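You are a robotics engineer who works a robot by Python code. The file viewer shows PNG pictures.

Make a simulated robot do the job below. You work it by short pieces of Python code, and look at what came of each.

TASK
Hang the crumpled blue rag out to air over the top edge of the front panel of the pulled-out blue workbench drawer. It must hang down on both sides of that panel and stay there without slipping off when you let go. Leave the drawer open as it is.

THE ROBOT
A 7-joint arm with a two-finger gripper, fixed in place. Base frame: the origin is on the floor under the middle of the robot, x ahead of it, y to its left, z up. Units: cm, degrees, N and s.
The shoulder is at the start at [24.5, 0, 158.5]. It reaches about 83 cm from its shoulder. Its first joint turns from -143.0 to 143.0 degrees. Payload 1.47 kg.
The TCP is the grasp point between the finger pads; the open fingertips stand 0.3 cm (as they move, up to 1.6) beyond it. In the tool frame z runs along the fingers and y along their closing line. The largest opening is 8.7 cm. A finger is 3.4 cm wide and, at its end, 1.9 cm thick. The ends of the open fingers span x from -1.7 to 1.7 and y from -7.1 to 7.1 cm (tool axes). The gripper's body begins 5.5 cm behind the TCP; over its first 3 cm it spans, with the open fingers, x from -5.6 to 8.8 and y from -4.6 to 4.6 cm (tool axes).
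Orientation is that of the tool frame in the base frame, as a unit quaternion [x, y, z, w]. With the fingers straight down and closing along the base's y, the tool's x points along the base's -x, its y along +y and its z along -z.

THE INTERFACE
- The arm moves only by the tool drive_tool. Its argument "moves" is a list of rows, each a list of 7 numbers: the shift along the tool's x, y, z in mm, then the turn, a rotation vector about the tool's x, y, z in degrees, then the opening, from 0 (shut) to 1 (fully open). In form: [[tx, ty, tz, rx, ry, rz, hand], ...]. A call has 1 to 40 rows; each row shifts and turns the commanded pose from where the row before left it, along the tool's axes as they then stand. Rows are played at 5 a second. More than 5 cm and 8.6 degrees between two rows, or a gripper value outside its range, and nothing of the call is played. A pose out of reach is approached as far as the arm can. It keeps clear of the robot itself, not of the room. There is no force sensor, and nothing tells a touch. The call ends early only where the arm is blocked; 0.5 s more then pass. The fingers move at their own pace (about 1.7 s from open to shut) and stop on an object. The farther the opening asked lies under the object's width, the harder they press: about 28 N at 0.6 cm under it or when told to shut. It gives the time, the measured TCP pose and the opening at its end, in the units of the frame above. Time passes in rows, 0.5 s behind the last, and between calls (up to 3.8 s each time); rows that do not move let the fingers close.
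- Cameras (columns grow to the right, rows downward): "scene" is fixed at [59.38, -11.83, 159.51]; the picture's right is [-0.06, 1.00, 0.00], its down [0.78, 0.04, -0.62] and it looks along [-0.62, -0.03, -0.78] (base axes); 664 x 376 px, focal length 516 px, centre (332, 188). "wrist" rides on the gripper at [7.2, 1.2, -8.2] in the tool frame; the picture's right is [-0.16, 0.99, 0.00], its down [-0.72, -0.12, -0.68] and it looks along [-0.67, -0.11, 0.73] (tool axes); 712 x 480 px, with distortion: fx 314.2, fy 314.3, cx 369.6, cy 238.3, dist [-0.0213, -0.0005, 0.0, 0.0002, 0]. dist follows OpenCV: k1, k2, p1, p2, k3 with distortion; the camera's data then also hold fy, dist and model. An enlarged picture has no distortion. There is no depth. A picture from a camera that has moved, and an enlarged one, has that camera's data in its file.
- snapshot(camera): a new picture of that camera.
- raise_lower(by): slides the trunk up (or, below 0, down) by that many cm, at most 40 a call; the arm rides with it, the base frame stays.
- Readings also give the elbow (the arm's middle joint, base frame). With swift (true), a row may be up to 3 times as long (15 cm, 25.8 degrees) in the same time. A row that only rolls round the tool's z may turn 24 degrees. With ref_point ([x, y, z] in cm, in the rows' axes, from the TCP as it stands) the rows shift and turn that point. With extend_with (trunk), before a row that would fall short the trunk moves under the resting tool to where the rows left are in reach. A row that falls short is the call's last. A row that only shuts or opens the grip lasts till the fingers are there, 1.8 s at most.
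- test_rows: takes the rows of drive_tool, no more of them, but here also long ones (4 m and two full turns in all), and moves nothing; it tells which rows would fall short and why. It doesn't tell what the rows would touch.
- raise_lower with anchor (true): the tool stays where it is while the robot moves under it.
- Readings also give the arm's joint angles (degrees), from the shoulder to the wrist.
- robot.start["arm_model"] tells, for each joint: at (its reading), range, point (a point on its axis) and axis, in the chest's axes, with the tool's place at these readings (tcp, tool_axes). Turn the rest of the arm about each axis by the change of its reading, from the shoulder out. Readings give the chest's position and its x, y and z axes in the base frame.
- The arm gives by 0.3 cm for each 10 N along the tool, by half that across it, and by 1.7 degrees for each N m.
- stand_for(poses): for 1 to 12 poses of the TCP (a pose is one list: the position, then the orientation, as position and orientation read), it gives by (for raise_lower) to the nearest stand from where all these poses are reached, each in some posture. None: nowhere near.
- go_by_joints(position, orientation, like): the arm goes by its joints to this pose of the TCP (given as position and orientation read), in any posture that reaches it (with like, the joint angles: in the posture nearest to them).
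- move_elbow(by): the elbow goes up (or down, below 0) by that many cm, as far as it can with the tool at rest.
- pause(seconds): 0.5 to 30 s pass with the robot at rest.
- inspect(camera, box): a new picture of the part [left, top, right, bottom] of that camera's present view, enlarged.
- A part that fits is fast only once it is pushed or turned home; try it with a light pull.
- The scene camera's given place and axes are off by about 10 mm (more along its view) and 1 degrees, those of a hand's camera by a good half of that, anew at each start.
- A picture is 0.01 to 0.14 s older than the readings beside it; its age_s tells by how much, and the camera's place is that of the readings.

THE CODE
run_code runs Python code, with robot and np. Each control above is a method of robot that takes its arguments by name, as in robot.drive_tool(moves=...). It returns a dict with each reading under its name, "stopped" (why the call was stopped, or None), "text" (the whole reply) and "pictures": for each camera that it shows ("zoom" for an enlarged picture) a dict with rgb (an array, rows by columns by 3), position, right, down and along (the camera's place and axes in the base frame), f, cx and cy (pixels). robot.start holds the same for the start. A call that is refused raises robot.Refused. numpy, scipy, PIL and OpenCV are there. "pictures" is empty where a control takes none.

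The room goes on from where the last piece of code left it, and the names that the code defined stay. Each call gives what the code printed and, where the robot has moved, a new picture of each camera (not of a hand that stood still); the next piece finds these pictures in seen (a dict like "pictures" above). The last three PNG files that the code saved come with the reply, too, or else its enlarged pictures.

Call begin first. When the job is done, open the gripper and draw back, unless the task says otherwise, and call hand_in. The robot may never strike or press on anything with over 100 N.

Request:
begin()

```text
The code runs in /workdir/runs/start0.
time_s: 0.0
position: [13.07, -41.04, 107.31]
orientation: [0.0, 1.0, 0.0, 0.001]
width: 8.68
joint angles: [90.8, 14.3, 11.9, 15.3, 18.0, -35.3, -102.4]
elbow: [16.35, -25.07, 128.35]
trunk travel left (down, up): [-87.5, 36.5]
chest position: [0.08, 0.1, 149.98]
chest axes: [[1.0, -0.0002, 0.0], [0.0002, 1.0, 0.0], [0.0, 0.0, 1.0]]
at 0 s; pictures: scene, wrist
```

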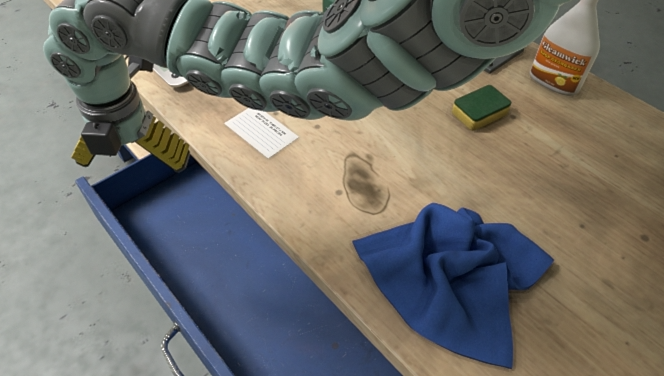

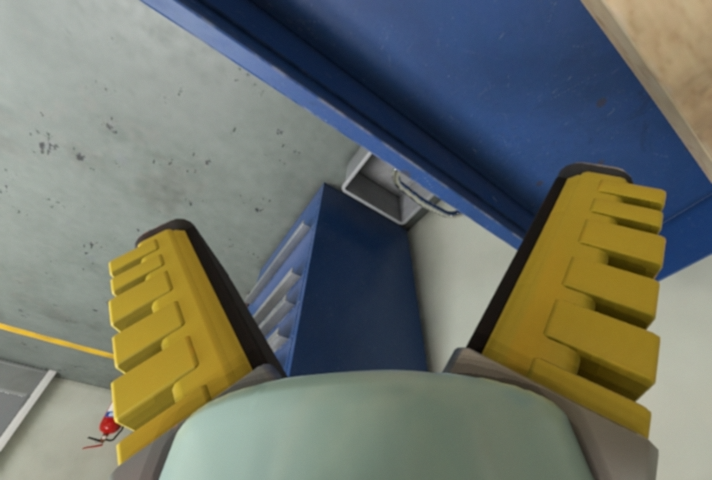

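```python
s=robot.start
for k,v in s.items():
    if k!='pictures': print(k,v)
for c,p in s['pictures'].items():
    print(c,{k:(v if k!='rgb' else v.shape) for k,v in p.items()})
from PIL import Image
Image.fromarray(s['pictures']['scene']['rgb']).resize((1328,752),Image.LANCZOS).save('scene0.png')
```

```text
stopped None
text time_s: 0.0
position: [13.07, -41.04, 107.31]
orientation: [0.0, 1.0, 0.0, 0.001]
width: 8.68
joint angles: [90.8, 14.3, 11.9, 15.3, 18.0, -35.3, -102.4]
elbow: [16.35, -25.07, 128.35]
trunk travel left (down, up): [-87.5, 36.5]
chest position: [0.08, 0.1, 149.98]
chest axes: [[1.0, -0.0002, 0.0], [0.0002, 1.0, 0.0], [0.0, 0.0, 1.0]]
time_s 0.0
position [13.07, -41.04, 107.31]
orientation [0.0, 1.0, 0.0, 0.001]
width 8.68
joint angles [90.8, 14.3, 11.9, 15.3, 18.0, -35.3, -102.4]
elbow [16.35, -25.07, 128.35]
trunk travel left (down, up) [-87.5, 36.5]
chest position [0.08, 0.1, 149.98]
chest axes [[1.0, -0.0002, 0.0], [0.0002, 1.0, 0.0], [0.0, 0.0, 1.0]]
arm_model {'at': [90.8, 14.31, 11.95, 15.34, 17.97, -35.34, -102.44], 'range': [[-141.0, 141.0], [-24.0, 37.0], [-36.0, 36.0], [-17.0, 37.0], [-164.0, 164.0], [-39.0, 39.0], [-172.0, 172.0]], 'point': [[24.5, 0.0, 8.5], [24.45, -3.41, -8.67], [23.39, -9.72, -15.48], [16.48, -25.06, -21.76], [15.51, -29.47, -20.46], [12.97, -40.97, -24.51], [12.97, -40.98, -30.51]], 'axis': [[0.0, 0.0, -1.0], [-2.9997, 0.0419, 0.0], [0.0204, 1.4642, -1.3622], [-3.6415, 1.1543, 1.1862], [-0.2073, -0.9383, 0.2766], [-2.9293, 0.6473, 0.0], [-0.0001, -0.0004, -1.0]], 'slides': [False, False, False, False, False, False, False], 'tcp': [12.96, -40.98, -42.75], 'tool_axes': [[-1.0, 0.0003, 0.0001], [0.0003, 1.0, -0.0004], [-0.0001, -0.0004, -1.0]]}
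scene {'position': array([ 59.38, -11.83, 159.51]), 'right': array([-0.0557,  0.9984,  0.    ]), 'down': array([ 0.7814,  0.0436, -0.6225]), 'along': array([-0.6215, -0.0347, -0.7826]), 'f': 516.5, 'cx': 332.0, 'cy': 188.0, 'age_s': 0.118, 'rgb': (376, 664, 3)}
wrist {'position': array([  5.74, -39.85, 115.54]), 'right': array([1.575e-01, 9.876e-01, 2.000e-04]), 'down': array([ 0.7239, -0.1156,  0.6801]), 'along': array([ 0.6716, -0.107 , -0.7331]), 'f': 314.2, 'cx': 369.6, 'cy': 238.3, 'fy': 314.3, 'dist': array([-0.0213, -0.0005,  0.    ,  0.0002,  0.    ]), 'model': 'radial', 'age_s': 0.108, 'rgb': (480, 712, 3)}
at 0 s; pictures: scene0.png
```

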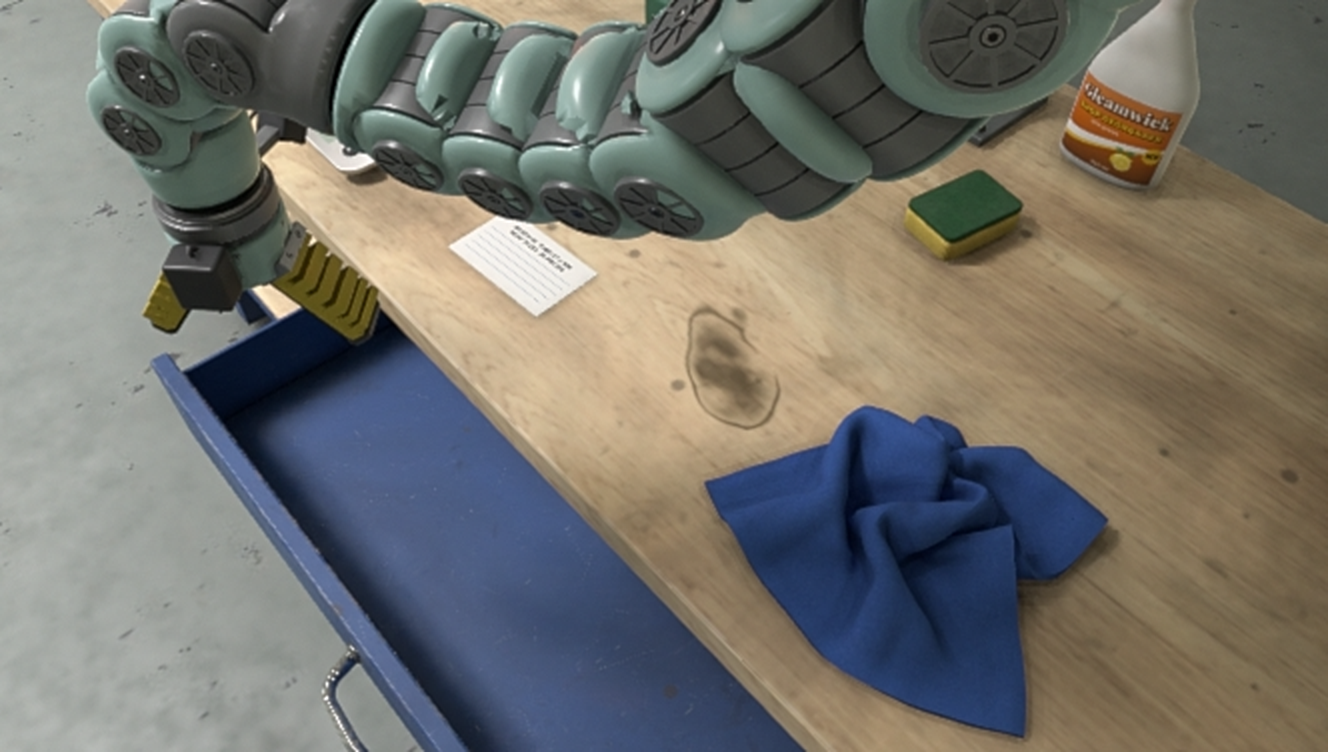

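```python
import cv2
from scipy.spatial.transform import Rotation as R
from PIL import Image, ImageDraw
def ray(p,u,v):
    if 'dist' in p and p['dist'] is not None:
        K=np.array([[p['f'],0,p['cx']],[0,p.get('fy',p['f']),p['cy']],[0,0,1]])
        x,y=cv2.undistortPoints(np.array([[[u,v]]],float),K,np.array(p['dist'],float))[0,0]
    else:
        x,y=(u-p['cx'])/p['f'],(v-p['cy'])/p['f']
    d=np.array(p['along'])+x*np.array(p['right'])+y*np.array(p['down'])
    return np.array(p['position'],float),d/np.linalg.norm(d)
def proj(p,X):
    d=np.array(X,float)-p['position']
    x,y,z=d@p['right'],d@p['down'],d@p['along']
    x/=z;y/=z
    if 'dist' in p and p['dist'] is not None:
        k1,k2,p1,p2,k3=p['dist'];r2=x*x+y*y
        f=1+k1*r2+k2*r2*r2+k3*r2**3
        x,y=x*f+2*p1*x*y+p2*(r2+2*x*x),y*f+p1*(r2+2*y*y)+2*p2*x*y
    return np.array([p['cx']+p['f']*x,p['cy']+p.get('fy',p['f'])*y])
def onz(p,u,v,z):
    o,d=ray(p,u,v);return o+d*(z-o[2])/d[2]
def tri(obs):
    A=np.zeros((3,3));b=np.zeros(3)
    rs=[ray(*o) for o in obs]
    for o,d in rs:
        M=np.eye(3)-np.outer(d,d);A+=M;b+=M@o
    X=np.linalg.solve(A,b)
    return X,[float(np.linalg.norm(np.cross(X-o,d)).round(2)) for o,d in rs]
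def plane(p,a,b):
    o,d1=ray(p,*a);_,d2=ray(p,*b);n=np.cross(d1,d2);n/=np.linalg.norm(n);return n,n@o
def line_pts(p1,a,b,p2,c,d):
    n,k=plane(p2,c,d);out=[]
    for q in (a,b):
        o,dd=ray(p1,*q);out.append(o+dd*(k-n@o)/(n@dd))
    return np.array(out)
S0=s['pictures']['scene'];W0=s['pictures']['wrist']
np.set_printoptions(precision=2,suppress=True)
print('bench edge',line_pts(S0,(192,152),(415,370),W0,(592,0),(712,160)))
print('panel outer',line_pts(S0,(76,181),(207,372),W0,(143,0),(518,247)))
for z in (85,90,95,100):
    print(z,onz(S0,353,241,z),onz(S0,512,368,z),onz(S0,554,261,z))
Image.fromarray(W0['rgb']).resize((1424,960),Image.LANCZOS).save('w0.png')
```

```text
bench edge [[-11.18 -44.75  80.59]
 [ 29.68  -0.03  75.7 ]]
panel outer [[  0.63 -63.35  84.27]
 [ 33.43 -32.36  80.43]]
85 [ 11.53 -10.92  85.  ] [31.9  12.65 85.  ] [13.59 22.46 85.  ]
90 [ 14.74 -10.98  90.  ] [33.75 11.01 90.  ] [16.66 20.15 90.  ]
95 [ 17.95 -11.04  95.  ] [35.59  9.37 95.  ] [19.74 17.85 95.  ]
100 [ 21.16 -11.1  100.  ] [ 37.43   7.72 100.  ] [ 22.81  15.55 100.  ]
at 0 s; pictures: w0.png
```

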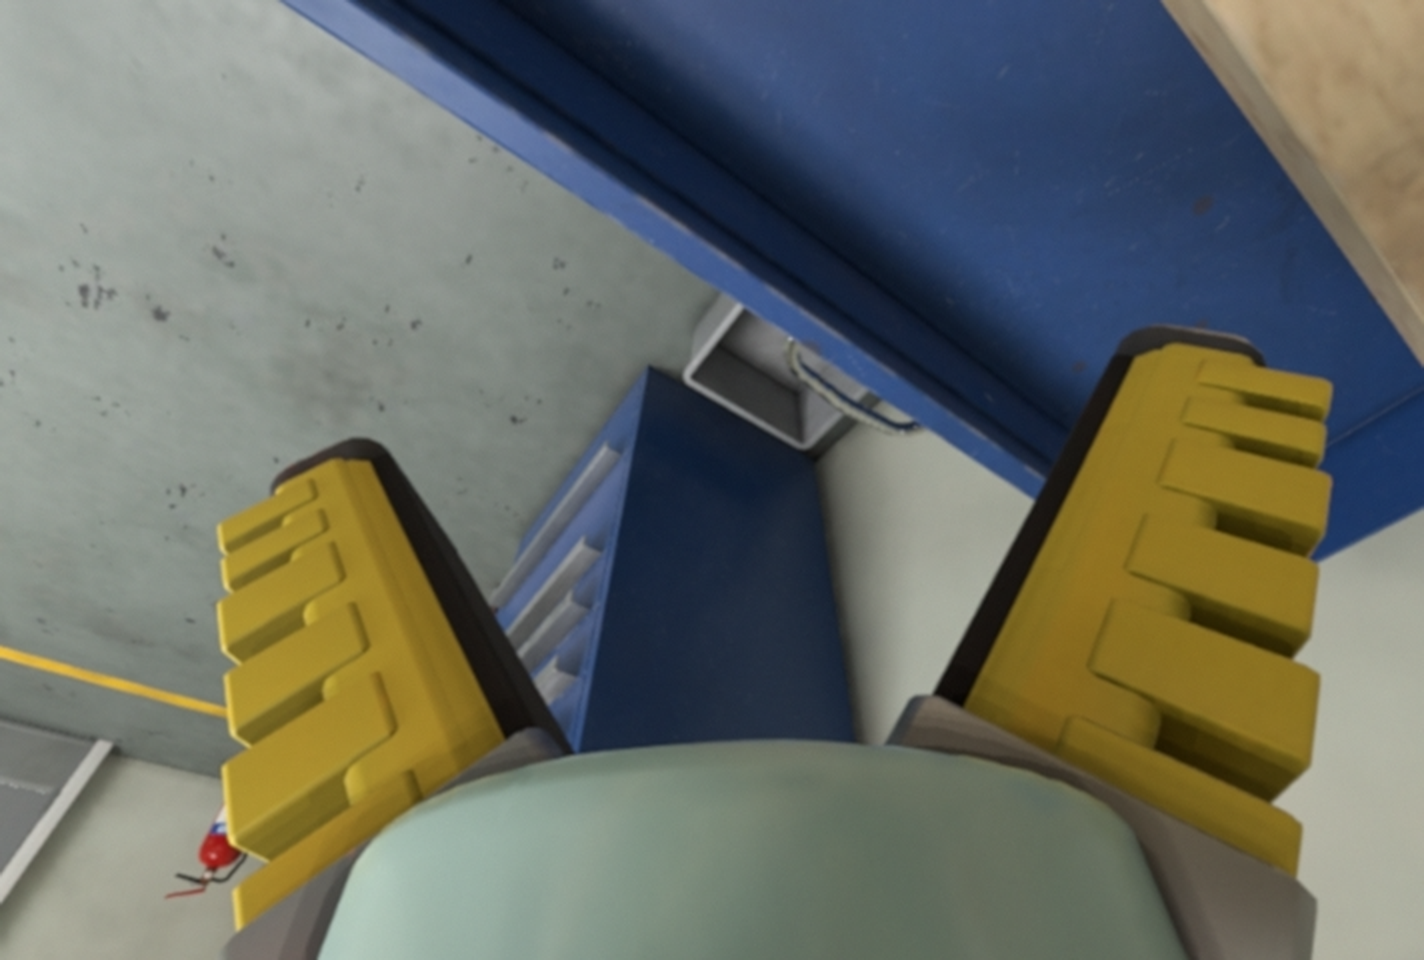

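```python
state={'pos':np.array(s['position']),'q':np.array(s['orientation'])}
grip=1.0
def upd(r):
    state['pos']=np.array(r['position']);state['q']=np.array(r['orientation']);state['r']=r
    return r
def rows_to(p0,R0,p1,R1,g,step=3.0,astep=6.0):
    d=np.linalg.norm(p1-p0);rv=(R0.inv()*R1).as_rotvec();a=np.degrees(np.linalg.norm(rv))
    n=max(1,int(np.ceil(max(d/step,a/astep))))
    rows=[]
    for i in range(n):
        Ri=R0*R.from_rotvec(rv*i/n)
        t=Ri.inv().apply((p1-p0)/n)*10
        rows.append([*map(float,t),*map(float,np.degrees(rv/n)),float(g)])
    return rows
def plan(wps,g=None,step=3.0,astep=6.0):
    g=grip if g is None else g
    p0=state['pos'];R0=R.from_quat(state['q']);rows=[]
    for p1,R1 in wps:
        p1=np.array(p1,float);R1=R0 if R1 is None else R1
        rows+=rows_to(p0,R0,p1,R1,g,step,astep);p0,R0=p1,R1
    return rows
def show(r):
    print({k:r.get(k) for k in ('time_s','position','orientation','width','joint angles','elbow','stopped')})
def go(wps,g=None,step=3.0,astep=6.0,**kw):
    global grip
    if g is not None: grip=g
    rows=plan(wps,grip,step,astep)
    for i in range(0,len(rows),40):
        r=upd(robot.drive_tool(moves=rows[i:i+40],**kw))
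        if r['stopped']: print(r['text']);break
    show(r);return r
def test(wps):
    rows=plan(wps,None,20,40)
    r=robot.test_rows(moves=rows);print(r['text']);return r
def down(yaw=0,tilt=0):
    # yaw about base z of the start orientation; tilt about tool y
    return R.from_euler('z',yaw,degrees=True)*R.from_quat([0,1,0,0])*R.from_euler('y',tilt,degrees=True)
test([([20,-25,112],down(0))])
test([([20,-25,112],down(0)),([20,0,112],down(0))])
print(robot.stand_for(poses=[[22,4,88,0,1,0,0],[22,4,115,0,1,0,0],[20,-40,88,0,1,0,0],[20,-40,110,0,1,0,0]])['text'])
```

```text
every row is in reach
would fall short: row 2, 3 (row 2: joint 3, 4, 6 at its end (1 is at the shoulder); short by 10.1 cm and 0.0 degrees; the last pose is in reach with the trunk moved by 20.0 cm; with extend_with the robot looks for a place from which the rows are in reach)
by: None
at 0 s; pictures: scene, wrist
```

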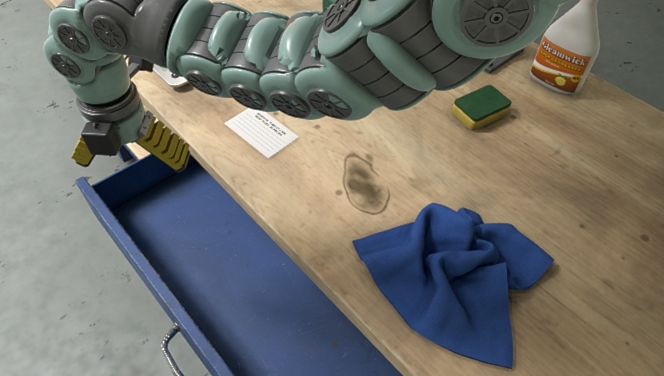

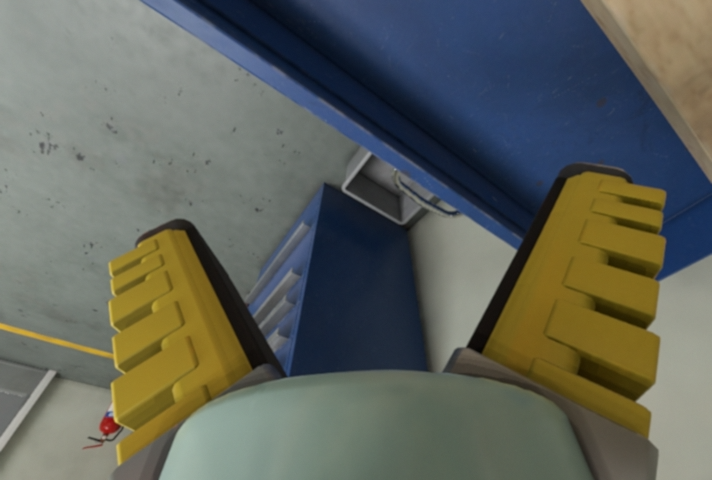

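```python
r=go([([22,-27,110],down(0))])
```

```text
{'time_s': 1.7, 'position': [21.89, -26.91, 109.85], 'orientation': [0.001, 1.0, -0.001, 0.0], 'width': 8.68, 'joint angles': [93.3, 3.0, 28.4, 32.5, 68.9, -39.3, -56.1], 'elbow': [13.01, -13.53, 128.14], 'stopped': None}
at 2 s; pictures: scene, wrist
```

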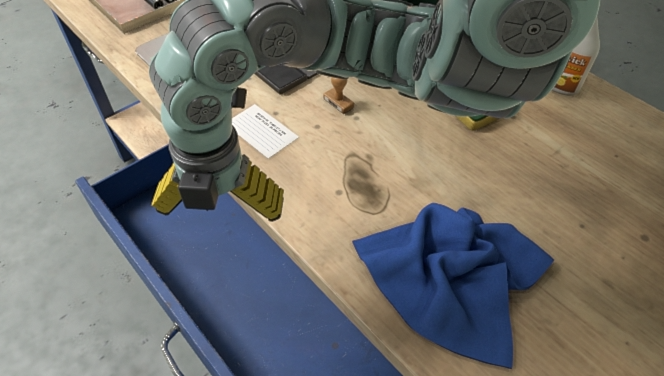

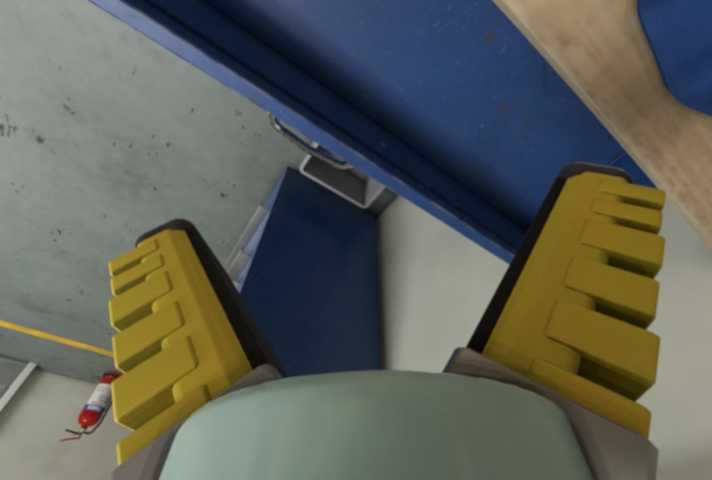

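```python
S1=seen['scene'];W1=seen['wrist']
print('handle',tri([(S0,177,327),(W0,396,172),(W1,272,116)]),tri([(W0,396,172),(W1,272,116)]))
print('rust',tri([(S0,335,346),(W0,601,103),(W1,490,37)]),tri([(W0,601,103),(W1,490,37)]))
am=s['arm_model']
def fk(q,trunk=0):
    # returns tcp pos, rot in base frame
    T=np.eye(4)
    pts=[]
    for i in range(7):
        ax=np.array(am['axis'][i]);pt=np.array(am['point'][i])
        Rm=R.from_rotvec(ax*np.radians(q[i]-am['at'][i])).as_matrix()
        Ti=np.eye(4);Ti[:3,:3]=Rm;Ti[:3,3]=pt-Rm@pt
        pts.append((T@np.r_[pt,1])[:3]+[0.08,0.1,149.98+trunk])
        T=T@Ti
    p=(T@np.r_[am['tcp'],1])[:3]+[0.08,0.1,149.98+trunk]
    return p,T[:3,:3]@np.array(am['tool_axes']).T,np.array(pts)
print(fk(r['joint angles']), r['chest position'])
Image.fromarray(W1['rgb']).resize((1424,960),Image.LANCZOS).save('w1.png')
z=robot.inspect(camera='scene',box=[340,190,570,376])
Image.fromarray(z['pictures']['zoom']['rgb']).save('z.png')
```

```text
handle (array([ 26.89, -39.33,  80.84]), [0.79, 0.5, 0.44]) (array([ 27.45, -39.89,  79.96]), [0.12, 0.12])
rust (array([ 25.  , -12.65,  73.58]), [0.77, 0.51, 0.4]) (array([ 24.32, -12.99,  75.  ]), [0.02, 0.02])
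(array([ 18.2 , -25.95, 106.69]), array([[-1., -0., -0.],
       [-0.,  1., -0.],
       [ 0., -0., -1.]]), array([[ 24.58,   0.1 , 158.48],
       [ 24.38,  -3.3 , 141.31],
       [ 23.33,  -4.69, 132.13],
       [  9.04, -12.24, 124.29],
       [ 11.38, -15.67, 126.48],
       [ 18.28, -25.92, 124.93],
       [ 18.26, -25.93, 118.93]])) [0.08, 0.1, 149.99]
at 2 s; pictures: w1.png, z.png
```

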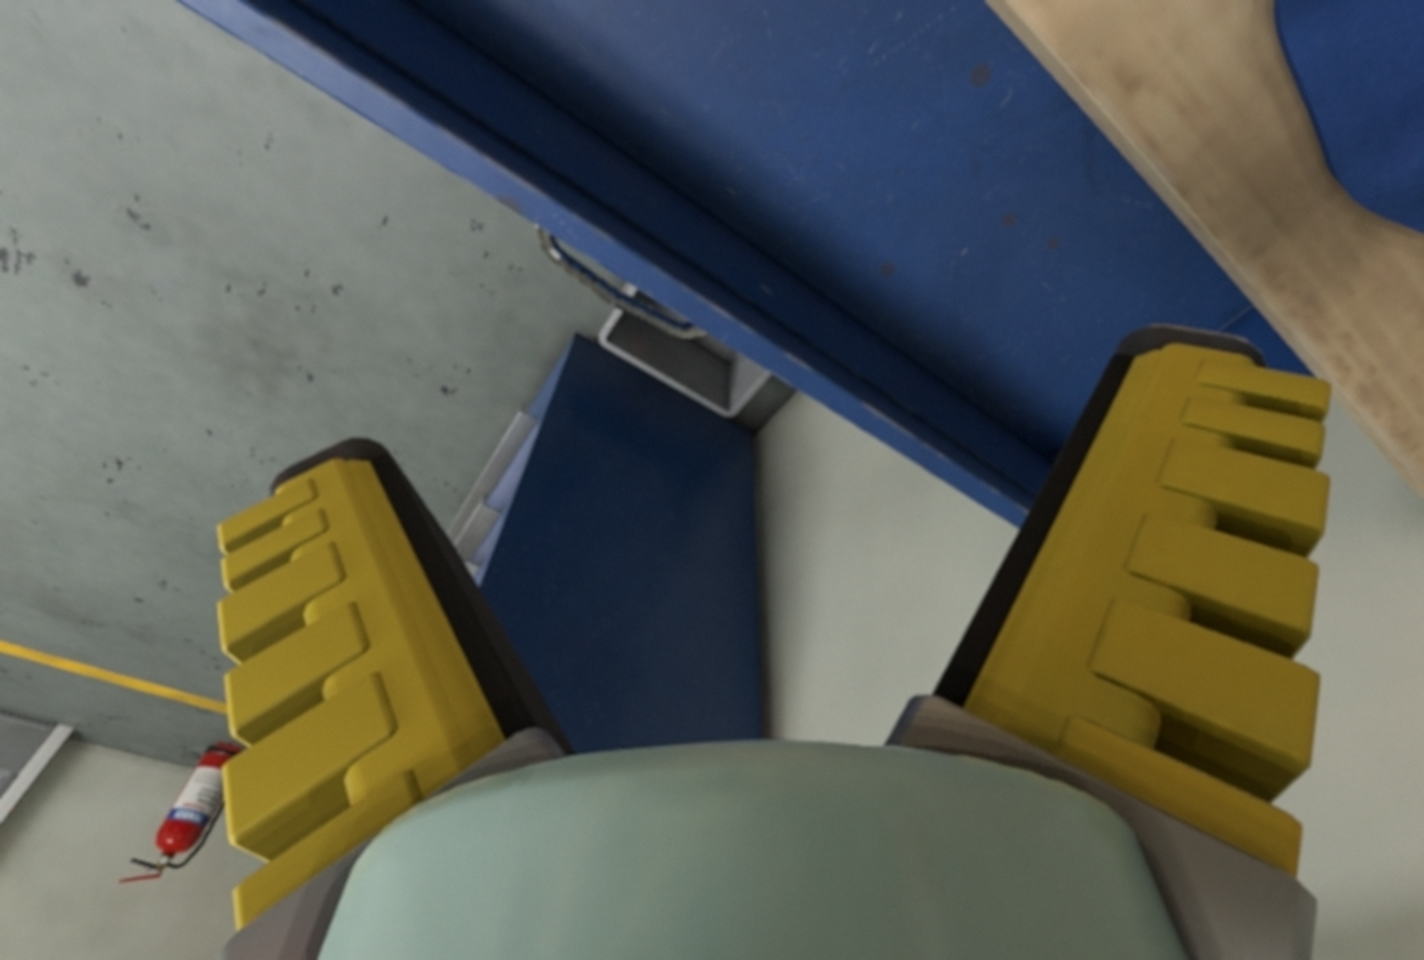

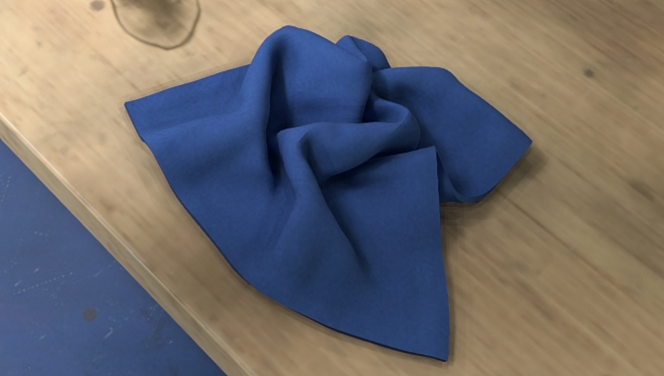

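```python
r=upd(robot.raise_lower(by=12,anchor=True));show(r)
t=test([([22,-22,112],down(75,-10))])
```

```text
{'time_s': 4.6, 'position': [21.89, -26.95, 109.88], 'orientation': [0.0, 1.0, 0.0, 0.001], 'width': 8.68, 'joint angles': [66.8, -1.5, 28.1, 23.3, 56.0, -29.1, -64.1], 'elbow': [15.05, -12.89, 135.06], 'stopped': None}
every row is in reach
at 5 s; pictures: scene, wrist
```

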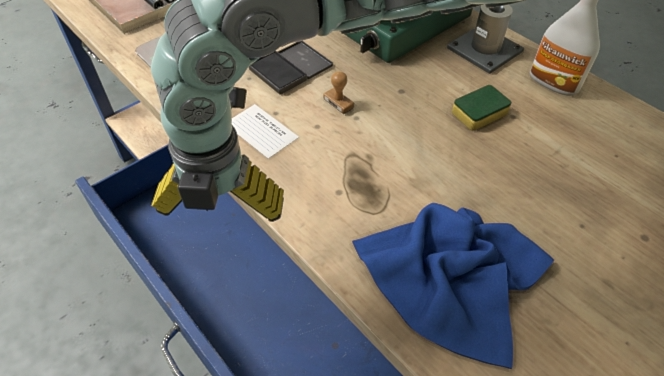

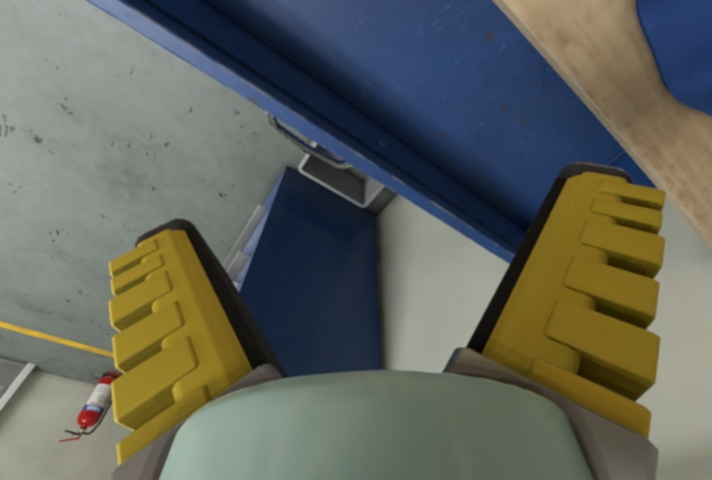

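```python
S2=seen['scene']
r=go([([22,-20,112],down(80,-10))])
```

```text
{'time_s': 7.7, 'position': [21.97, -20.06, 112.11], 'orientation': [-0.642, 0.762, 0.059, 0.066], 'width': 8.68, 'joint angles': [76.3, -3.2, 31.8, 27.2, 68.5, -32.3, -139.4], 'elbow': [13.07, -10.58, 136.9], 'stopped': None}
at 8 s; pictures: scene, wrist
```

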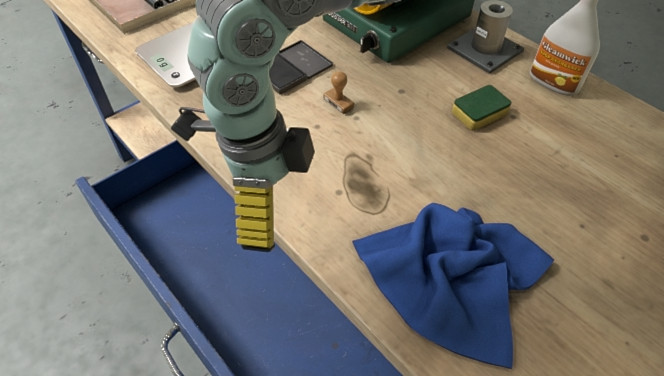

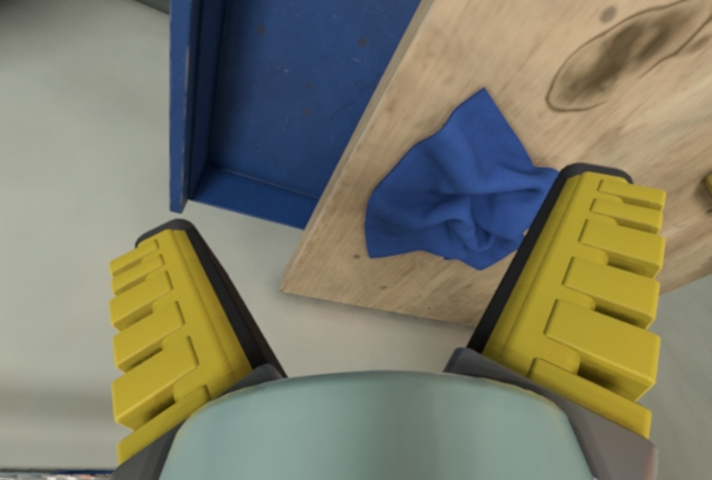

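```python
S3=seen['scene'];W2=seen['wrist']
print('A',tri([(S0,353,241),(W2,484,87)]))
print('B',tri([(S0,512,368),(W2,369,258)]))
print('spot',tri([(S0,339,192.5),(W2,608,14)]))
print('rust',tri([(W0,601,103),(W1,490,37),(W2,363,42)]))
Image.fromarray(W2['rgb']).resize((1424,960),Image.LANCZOS).save('w2.png')
t=test([([18,-35,108],down(80,15))])
t=test([([22,-35,108],down(45,15))])
t=test([([22,-35,108],down(-90,15))])
```

```text
A (array([ 13.59, -10.64,  89.24]), [0.65, 0.65])
B (array([33.05, 11.54, 90.24]), [0.9, 0.9])
spot (array([  3.47, -13.49,  89.01]), [0.7, 0.7])
rust (array([ 24.37, -12.79,  74.84]), [0.11, 0.14, 0.23])
every row is in reach
every row is in reach
every row is in reach
at 8 s; pictures: scene, wrist, w2.png
```

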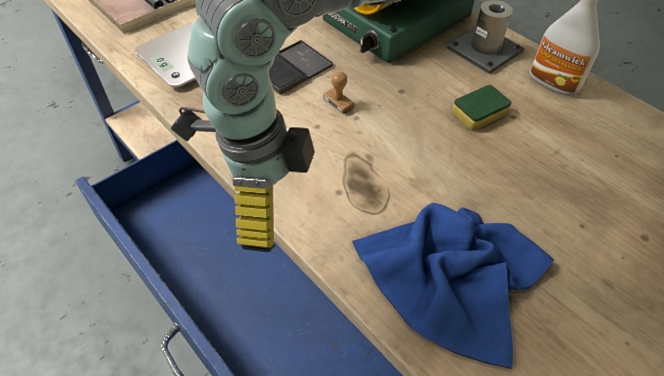

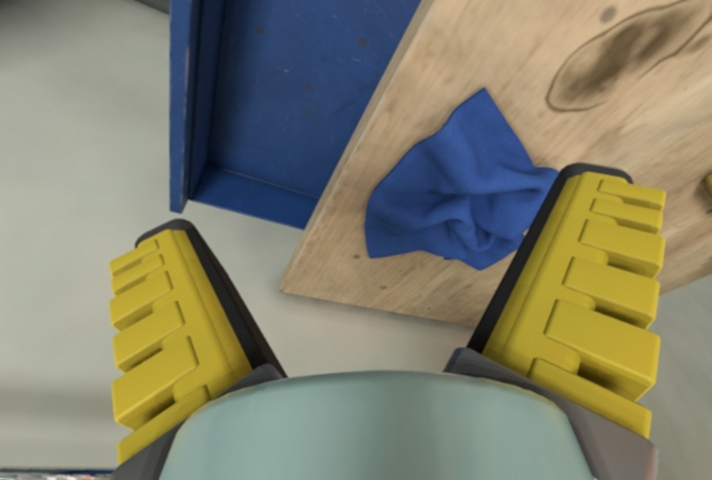

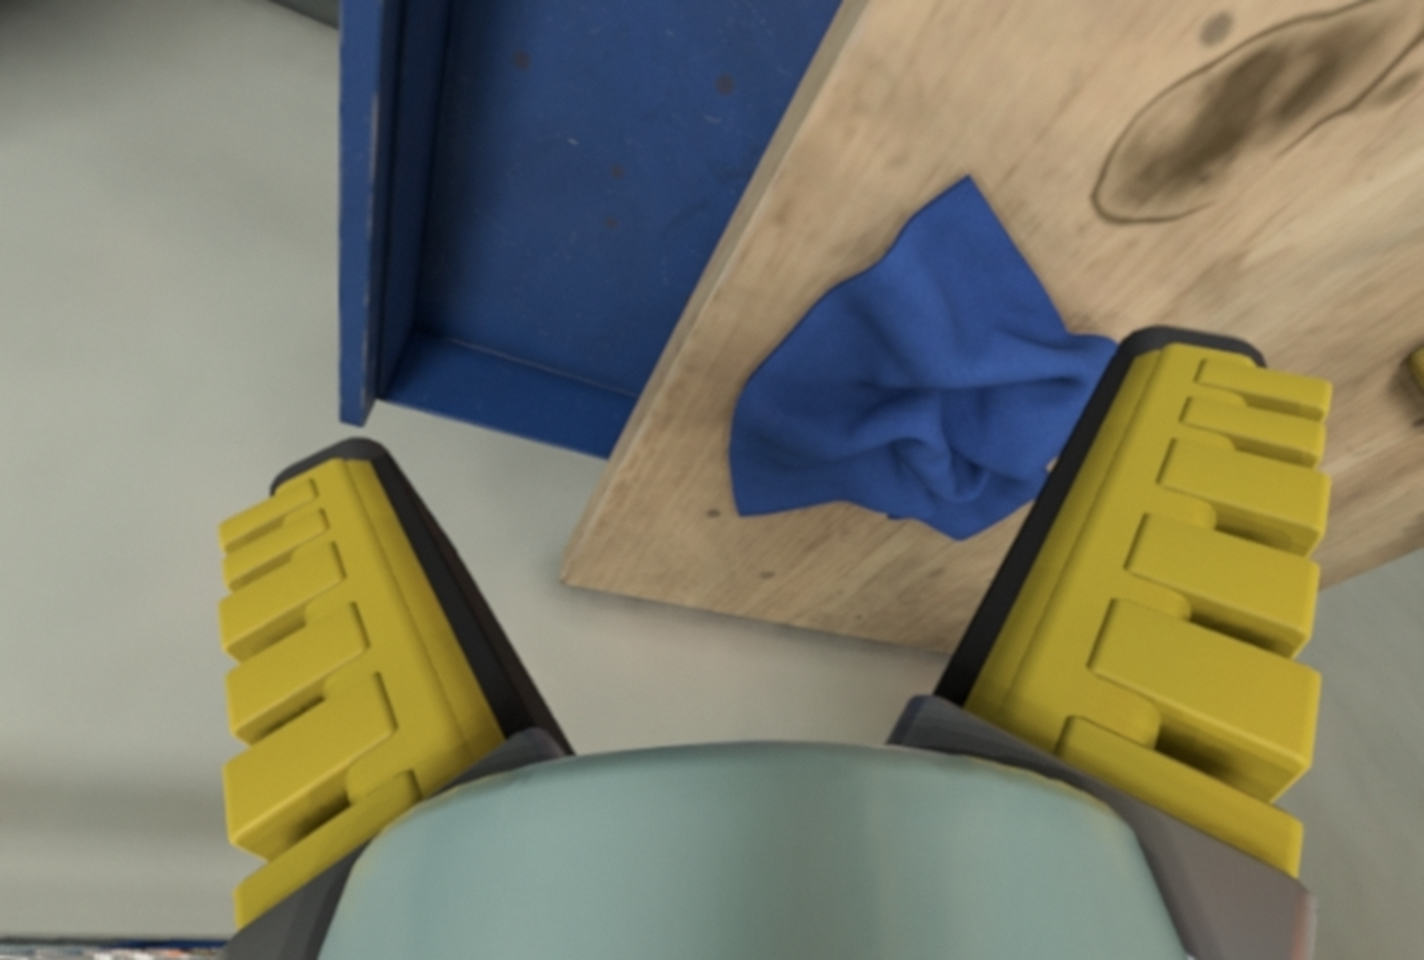

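```python
r=go([([36,-28,108],down(60,15))])
W3=robot.snapshot(camera='wrist')['pictures']['wrist'];S4=robot.snapshot(camera='scene')['pictures']['scene']
Image.fromarray(W3['rgb']).resize((1424,960),Image.LANCZOS).save('w3.png')
for yaw in (100,135):
    t=test([([48,-35,105],down(yaw,10))])
```

```text
{'time_s': 9.4, 'position': [36.03, -28.02, 108.18], 'orientation': [-0.495, 0.859, -0.067, -0.113], 'width': 8.68, 'joint angles': [35.0, -0.3, 18.5, 22.6, 21.9, -29.3, -94.4], 'elbow': [26.37, -13.28, 132.29], 'stopped': None}
would fall short: row 2 (row 2: the arm can't take that pose from this posture; short by 0.6 cm and 2.0 degrees; the last pose is in reach with the trunk moved by -5.0 cm; with extend_with the robot looks for a place from which the rows are in reach)
would fall short: row 2 (row 2: joint 7 at its end (1 is at the shoulder); short by 1.2 cm and 7.0 degrees; another posture of the arm reaches the last pose; with extend_with the robot looks for a place from which the rows are in reach)
at 9 s; pictures: scene, wrist, w3.png
```

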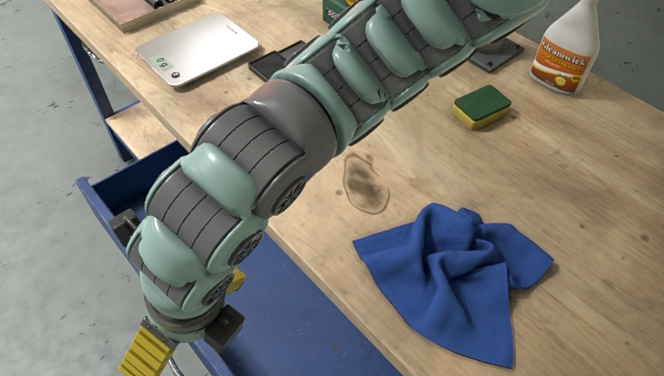

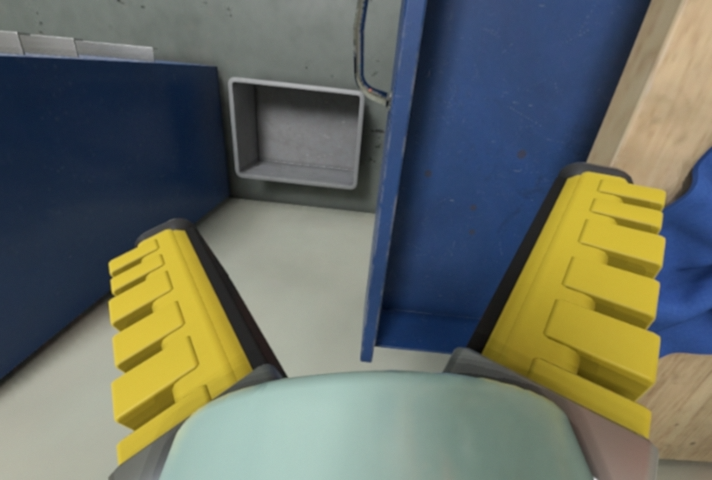

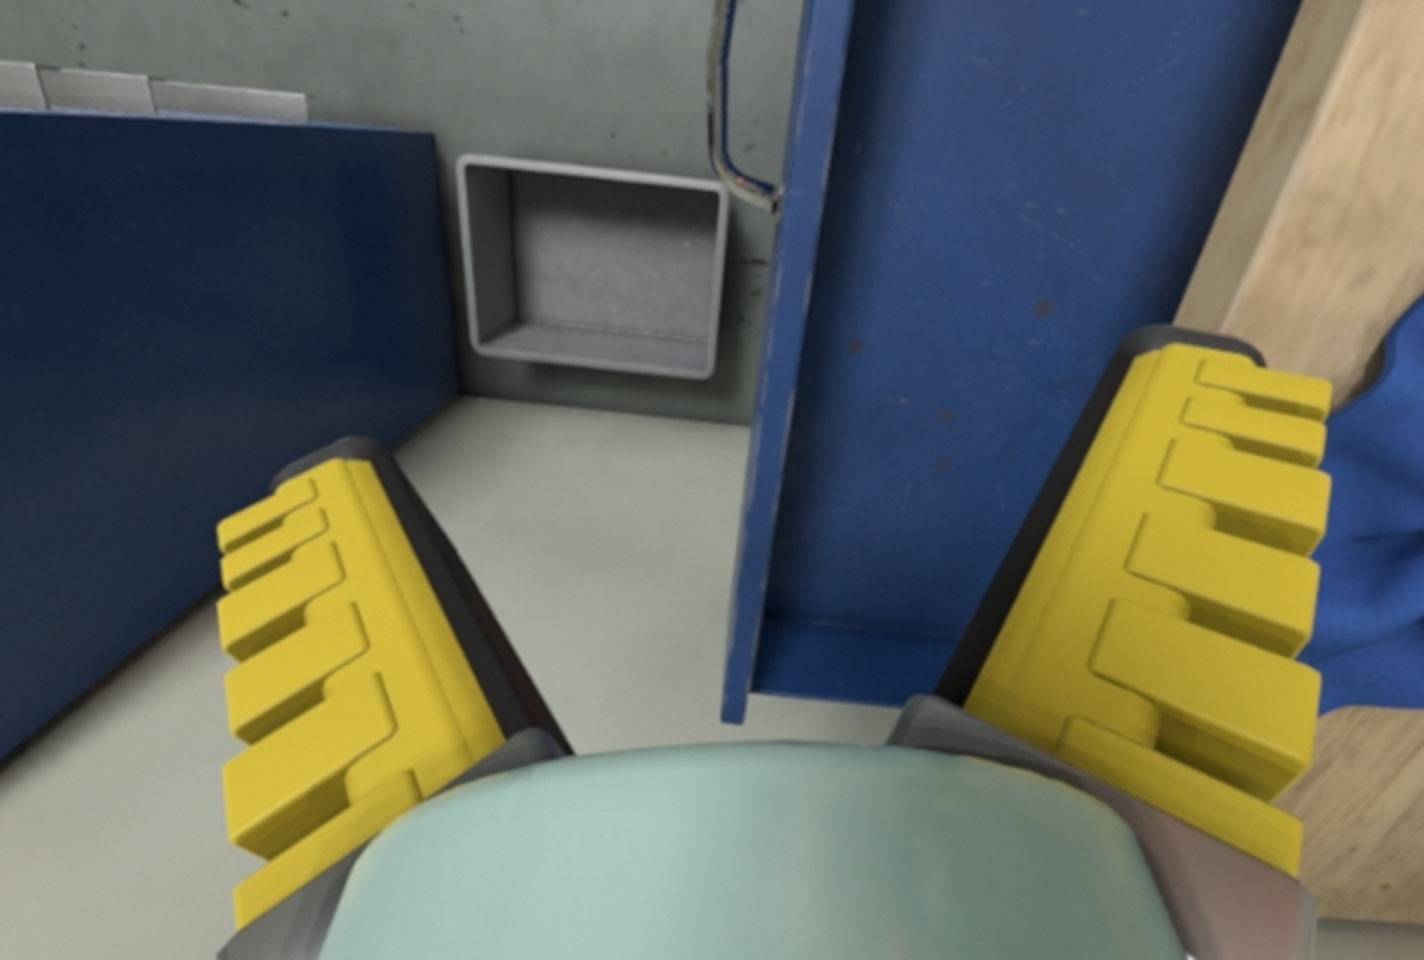

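```python
print('cab',tri([(W0,325,184),(W1,289,167.5),(W3,216,66.5)]))
print('panel far outer',tri([(W2,170,210),(W3,361.5,360)]))
print('panel far inner',tri([(W2,181,212.5),(W3,371.5,361.5)]))
print('side top',tri([(W2,190,199.5),(W3,377,345.5)]))
print('rust',tri([(W0,601,103),(W1,490,37),(W2,363,42),(W3,521.5,154.5)]))
print('rust2',tri([(W0,539.5,183),(W1,443.5,134.5),(W2,260.5,30),(W3,427.5,173.5)]))
print('handle root2',tri([(W0,460,213),(W1,351,167),(W3,388,102)]))
for z in (84,85,86):
    print(z,[onz(W0,143,0,z),onz(W0,518,247,z),onz(W1,90,0,z),onz(W1,510,262,z),onz(W2,170,0,z),onz(W2,170,210,z),onz(W3,406,0,z),onz(W3,361.5,360,z)])
    print('  scene',onz(S0,76,181,z),onz(S0,84,177,z))
print('bench',[onz(W2,432,0,90),onz(W2,281,290,90),onz(W3,683,0,90),onz(W3,612,167,90)])
```

```text
cab (array([ 76.3 , -70.11,   0.65]), [0.44, 0.43, 0.82])
panel far outer (array([57.42, -5.19, 86.89]), [0.11, 0.11])
panel far inner (array([56.53, -4.05, 86.76]), [0.14, 0.14])
side top (array([55.34, -4.37, 84.73]), [0.11, 0.11])
rust (array([ 24.45, -12.61,  74.61]), [0.13, 0.24, 0.17, 0.21])
rust2 (array([ 35.88, -18.18,  74.67]), [0.06, 0.25, 0.14, 0.19])
handle root2 (array([ 34.46, -30.83,  81.82]), [1.02, 0.79, 1.58])
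84 [array([  5.53, -58.54,  84.  ]), array([ 39.59, -24.02,  84.  ]), array([ 13.49, -50.78,  84.  ]), array([54.37, -9.58, 84.  ]), array([ 38.71, -25.17,  84.  ]), array([60.73, -3.22, 84.  ]), array([ 27.93, -35.04,  84.  ]), array([59.8 , -2.59, 84.  ])]
  scene [  0.42 -63.54  84.  ] [ -0.63 -62.38  84.  ]
85 [array([  5.54, -57.95,  85.  ]), array([ 38.52, -24.52,  85.  ]), array([ 13.53, -50.05,  85.  ]), array([ 53.21, -10.05,  85.  ]), array([ 38.15, -25.26,  85.  ]), array([59.55, -3.95, 85.  ]), array([ 28.07, -34.94,  85.  ]), array([59.01, -3.44, 85.  ])]
  scene [  1.2  -62.85  85.  ] [  0.17 -61.71  85.  ]
86 [array([  5.55, -57.36,  86.  ]), array([ 37.45, -25.03,  86.  ]), array([ 13.57, -49.31,  86.  ]), array([ 52.05, -10.52,  86.  ]), array([ 37.6 , -25.35,  86.  ]), array([58.36, -4.67, 86.  ]), array([ 28.21, -34.84,  86.  ]), array([58.21, -4.29, 86.  ])]
  scene [  1.98 -62.17  86.  ] [  0.96 -61.04  86.  ]
bench [array([ 16.69, -19.05,  90.  ]), array([51.88, 17.22, 90.  ]), array([ 13.31, -22.21,  90.  ]), array([ 21.69, -13.36,  90.  ])]
at 9 s; pictures: none, as the robot has not moved
```

```python
U=np.array([0.696,0.718,0]);U/=np.linalg.norm(U);N=np.array([U[1],-U[0],0])
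def P(a,b,z): return U*a+N*b+np.array([0,0,z])
def ab(X): X=np.array(X);return np.array([X@U,X@N,X[2]])
for tr in ([([20,-8,108],down(80,15))],[([20,-8,108],down(46,15))],[([20,-8,108],down(46,15)),([25,2,92],down(46,0))]):
    t=test(tr)
for yaw in (46,-44,136,-134):
    q=list(down(yaw).as_quat())
    print(yaw,robot.stand_for(poses=[list(P(17,18,90))+q,list(P(17,18,100))+q,list(P(17,40,95))+q,list(P(17,58,85))+q])['text'])
```

```text
every row is in reach
every row is in reach
every row is in reach
46 by: None
-44 by: None
136 by: None
-134 by: None
at 9 s; pictures: scene, wrist
```

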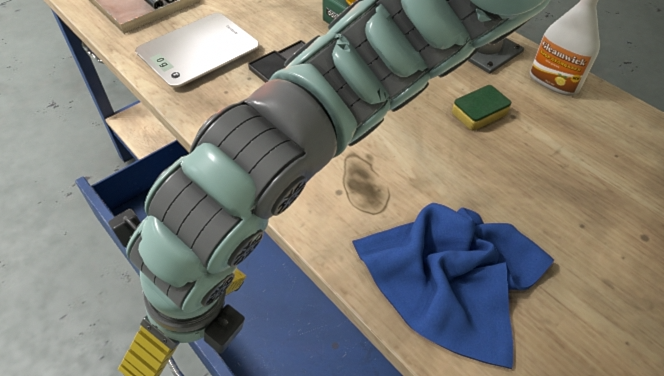

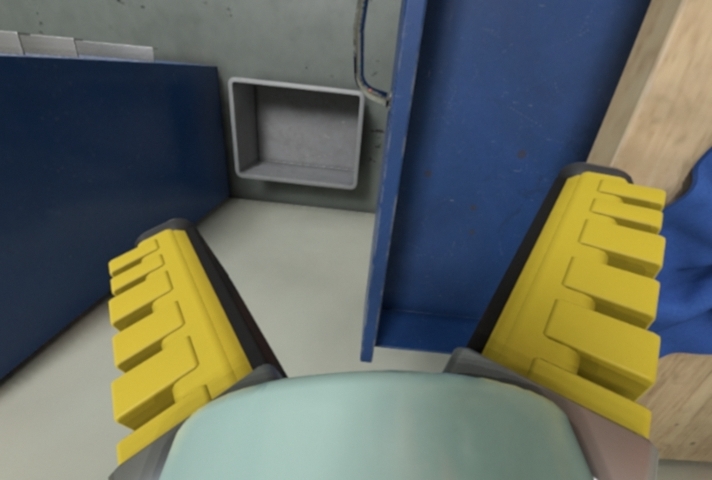

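```python
r=go([([16,-8,110],down(60,18))])
W4=robot.snapshot(camera='wrist')['pictures']['wrist']
Image.fromarray(W4['rgb']).resize((1424,960),Image.LANCZOS).save('w4.png')
```

```text
{'time_s': 12.1, 'position': [15.85, -8.12, 109.69], 'orientation': [-0.493, 0.856, -0.079, -0.137], 'width': 8.68, 'joint angles': [141.2, -15.9, 36.7, 34.0, 33.8, -17.4, -147.7], 'elbow': [20.31, 11.85, 137.33], 'stopped': None}
at 12 s; pictures: scene, wrist, w4.png
```

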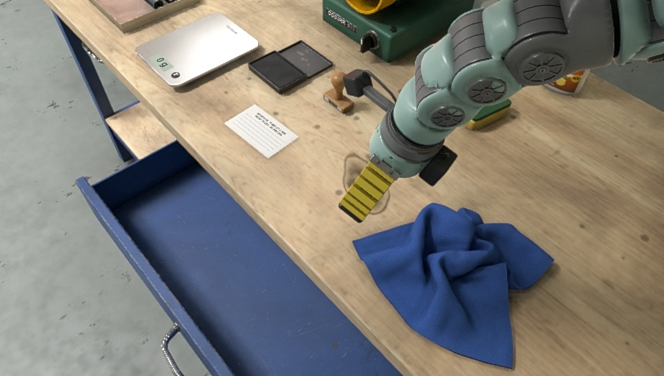

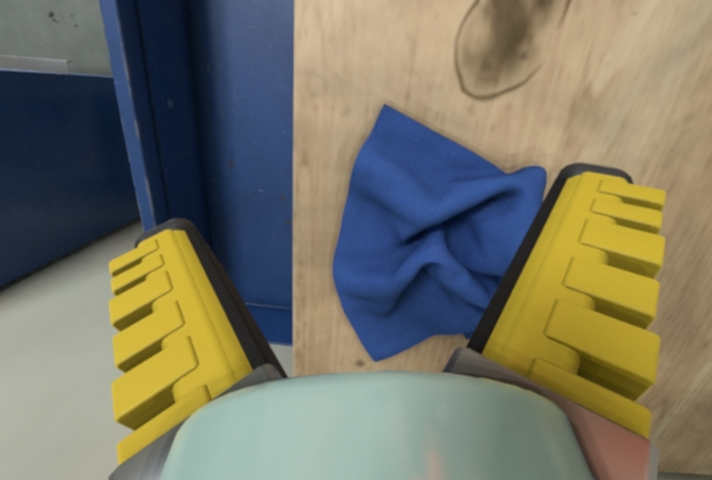

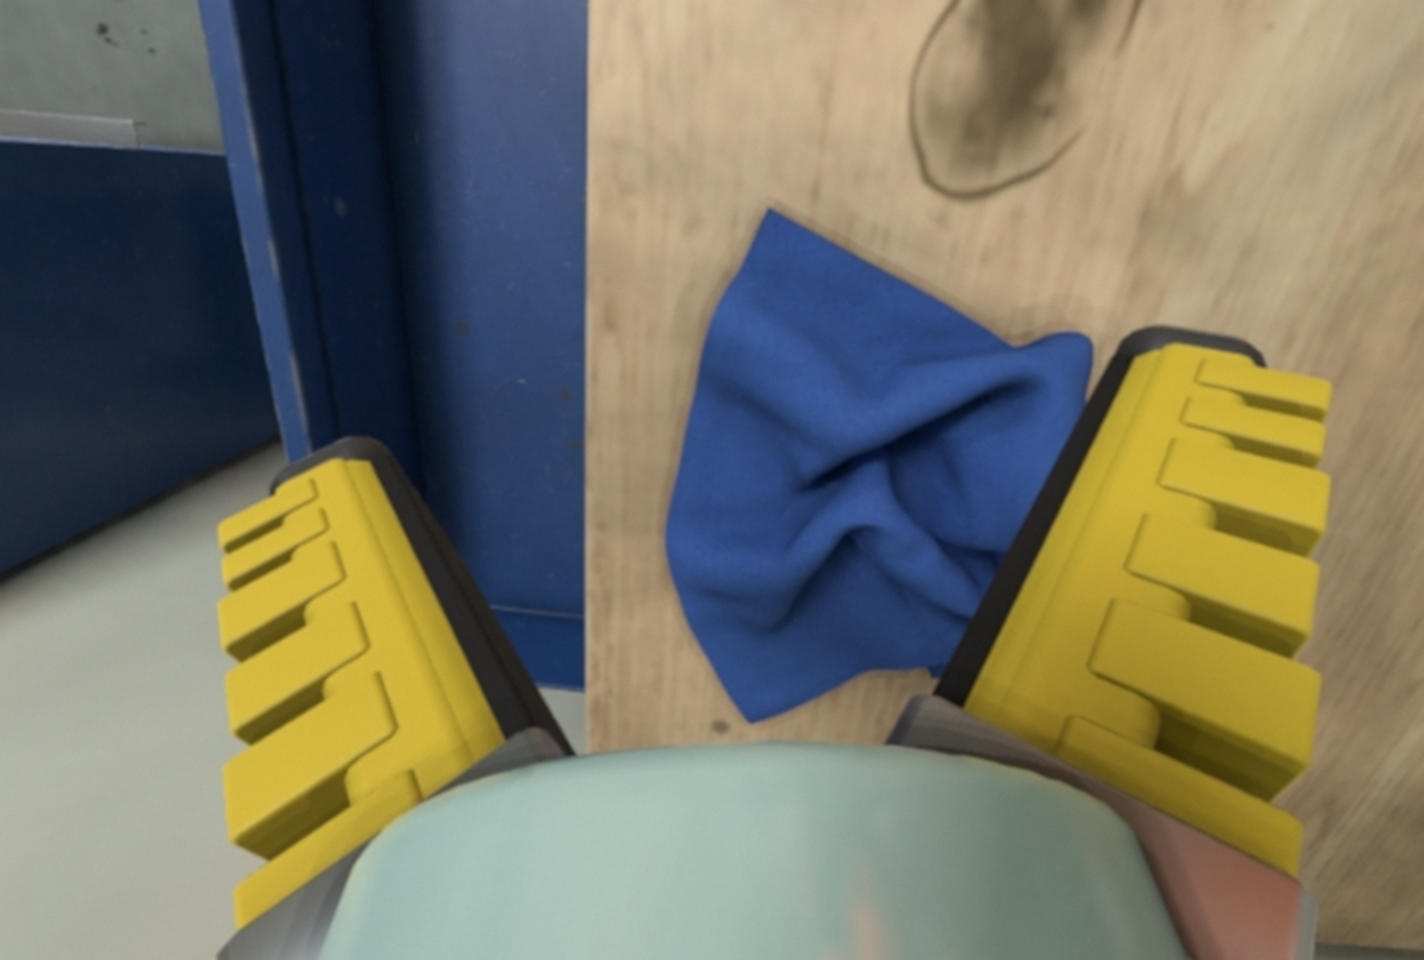

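```python
from scipy.optimize import least_squares
data=[([90.8,14.31,11.95,15.34,17.97,-35.34,-102.44],0,[13.07,-41.04,107.31],[0,1,0,0.001]),
([93.3,3.0,28.4,32.5,68.9,-39.3,-56.1],0,[21.89,-26.91,109.85],[0.001,1,-0.001,0]),
([66.8,-1.5,28.1,23.3,56.0,-29.1,-64.1],12,[21.89,-26.95,109.88],[0,1,0,0.001]),
([76.3,-3.2,31.8,27.2,68.5,-32.3,-139.4],12,[21.97,-20.06,112.11],[-0.642,0.762,0.059,0.066]),
([35.0,-0.3,18.5,22.6,21.9,-29.3,-94.4],12,[36.03,-28.02,108.18],[-0.495,0.859,-0.067,-0.113]),
([141.2,-15.9,36.7,34.0,33.8,-17.4,-147.7],12,[15.85,-8.12,109.69],[-0.493,0.856,-0.079,-0.137])]
def rot(ax,a):
    c,s_=np.cos(a),np.sin(a)
    if ax=='x':return np.array([[1,0,0],[0,c,-s_],[0,s_,c]])
    if ax=='y':return np.array([[c,0,s_],[0,1,0],[-s_,0,c]])
    return np.array([[c,-s_,0],[s_,c,0],[0,0,1]])
def FK(q,tr,L,Rt=np.eye(3)):
    q=np.radians(q);p=np.array([24.58,0.1,158.48+tr]);M=rot('z',-q[0]);pts=[]
    seq=[(L[0],'y',1),(L[1],'y',1),(L[1],'y',1),(L[2],'x',2),(L[3],'x',2),(L[4],'y',3),(L[5],'y',3),(L[5],'y',3),(L[5],'y',3),(0,'z',4),(L[6],'y',5),(L[7],'y',5),(L[7],'y',5),(0,'z',6)]
    for l,ax,j in seq:
        p=p-l*M[:,2];pts.append(p);M=M@rot(ax,-q[j])
    p=p-L[8]*M[:,2]
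    return p,M@Rt,np.array(pts)
L0=np.array([12,5,5,5,5,5,10,5,15.])
_,M,_=FK(data[0][0],0,L0);Rt=M.T@R.from_quat(data[0][3]).as_matrix();print(Rt)
for d in data:
    _,M,_=FK(d[0],0,L0,Rt);print(np.degrees((R.from_matrix(M).inv()*R.from_quat(d[3])).magnitude()).round(2),end=' ')
def res(L):
    out=[FK(d[0],d[1],L)[0]-d[2] for d in data]
    _,_,pts=FK(am['at'],0,L);pts=pts-[0.08,0.1,149.98]
    out+= [pts[0:3].mean(0)-am['point'][1],pts[3:5].mean(0)-am['point'][2],pts[5:9].mean(0)-am['point'][3],pts[10:13].mean(0)-am['point'][5]]
    return np.concatenate(out)
f=least_squares(res,L0);Lk=f.x;print(Lk,Lk@[1,2,1,1,1,3,1,2,1],np.abs(f.fun).max());print(f.fun.reshape(-1,3))
print(state['r']['chest position'])
```

```text
[[-1. -0.  0.]
 [-0.  1.  0.]
 [-0.  0. -1.]]
0.0 0.29 0.06 0.16 0.14 0.29 [ 8.2   6.33 10.83 -6.72  9.59  5.77  9.36  3.21 17.11] 84.77855522753711 4.22368421775052
[[-0.28 -1.15 -0.32]
 [-1.12 -0.58  0.55]
 [-0.41 -0.05  0.31]
 [-0.47 -0.56  0.37]
 [ 0.19  0.29 -0.93]
 [ 0.31  0.81 -0.49]
 [ 0.02  1.36  3.03]
 [ 1.67 -0.03 -1.44]
 [ 2.13  4.22 -1.81]
 [ 0.23  0.89  0.73]]
[-0.0, -0.06, 161.97]
at 12 s; pictures: none, as the robot has not moved
```

```python
def res(L):
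    out=[FK(d[0],d[1],L)[0]-d[2] for d in data]
    _,_,pts=FK(am['at'],0,L);pts=pts-[0.08,0.1,149.98]
    out+= [pts[2]-am['point'][1],pts[4]-am['point'][2],pts[8]-am['point'][3],pts[12]-am['point'][5]]
    return np.concatenate(out)
f=least_squares(res,L0);Lk=f.x;print(Lk,Lk@[1,2,1,1,1,3,1,2,1],np.abs(f.fun).max());print(f.fun.reshape(-1,3))
```

```text
[ 8.56  4.66  4.49  4.87  4.69  4.72  9.52  4.7  18.26] 83.29783400946468 0.18745886429272218
[[-0.1   0.12 -0.09]
 [ 0.03  0.03  0.09]
 [ 0.01 -0.01  0.19]
 [ 0.1   0.06 -0.13]
 [ 0.17 -0.04 -0.04]
 [ 0.05  0.18 -0.08]
 [ 0.    0.03  0.  ]
 [-0.03  0.05  0.03]
 [-0.06 -0.01  0.02]
 [-0.07 -0.03  0.02]]
at 12 s; pictures: none, as the robot has not moved
```

```python
Rt=np.diag([-1.,1,-1])
lo=np.array([r_[0] for r_ in am['range']]);hi=np.array([r_[1] for r_ in am['range']])
def IK(pos,Rg,tr,q0,wreg=0.002):
    Mg=Rg.as_matrix();q0=np.clip(q0,lo+.5,hi-.5)
    def f(q):
        p,M,_=FK(q,tr,Lk,Rt)
        return np.r_[p-pos,30*R.from_matrix(Mg.T@M).as_rotvec(),wreg*(q-q0)]
    o=least_squares(f,q0,bounds=(lo,hi),max_nfev=60)
    return o.x,np.linalg.norm(o.fun[:6])
rng=np.random.default_rng(0)
def IKs(pos,Rg,tr,n=8):
    out=[]
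    for i in range(n):
        q,e=IK(np.array(pos,float),Rg,tr,lo+(hi-lo)*rng.random(7))
        if e<0.15: out.append(q)
    return out
for (a,b) in [(17,-5),(17,18),(17,30),(17,44),(17,58),(-25,58)]:
    X=P(a,b,90);ok=[]
    for depth in (45,50,55,60,65,70,75,80,82):
        if IKs(X,down(46),90+depth-158.48,5): ok.append(depth)
    print(a,b,X,ok)
```

```text
17 -5 [ 8.24 15.69 90.  ] [50, 55, 60, 65, 70, 75]
17 18 [24.76 -0.32 90.  ] [65, 70, 75, 80, 82]
17 30 [33.37 -8.67 90.  ] [60, 65, 70, 75, 80]
17 44 [ 43.43 -18.42  90.  ] [45, 50, 55, 60, 65, 70, 75]
17 58 [ 53.48 -28.16  90.  ] [45, 50, 55, 60]
-25 58 [ 24.24 -58.32  90.  ] []
at 12 s; pictures: none, as the robot has not moved
```

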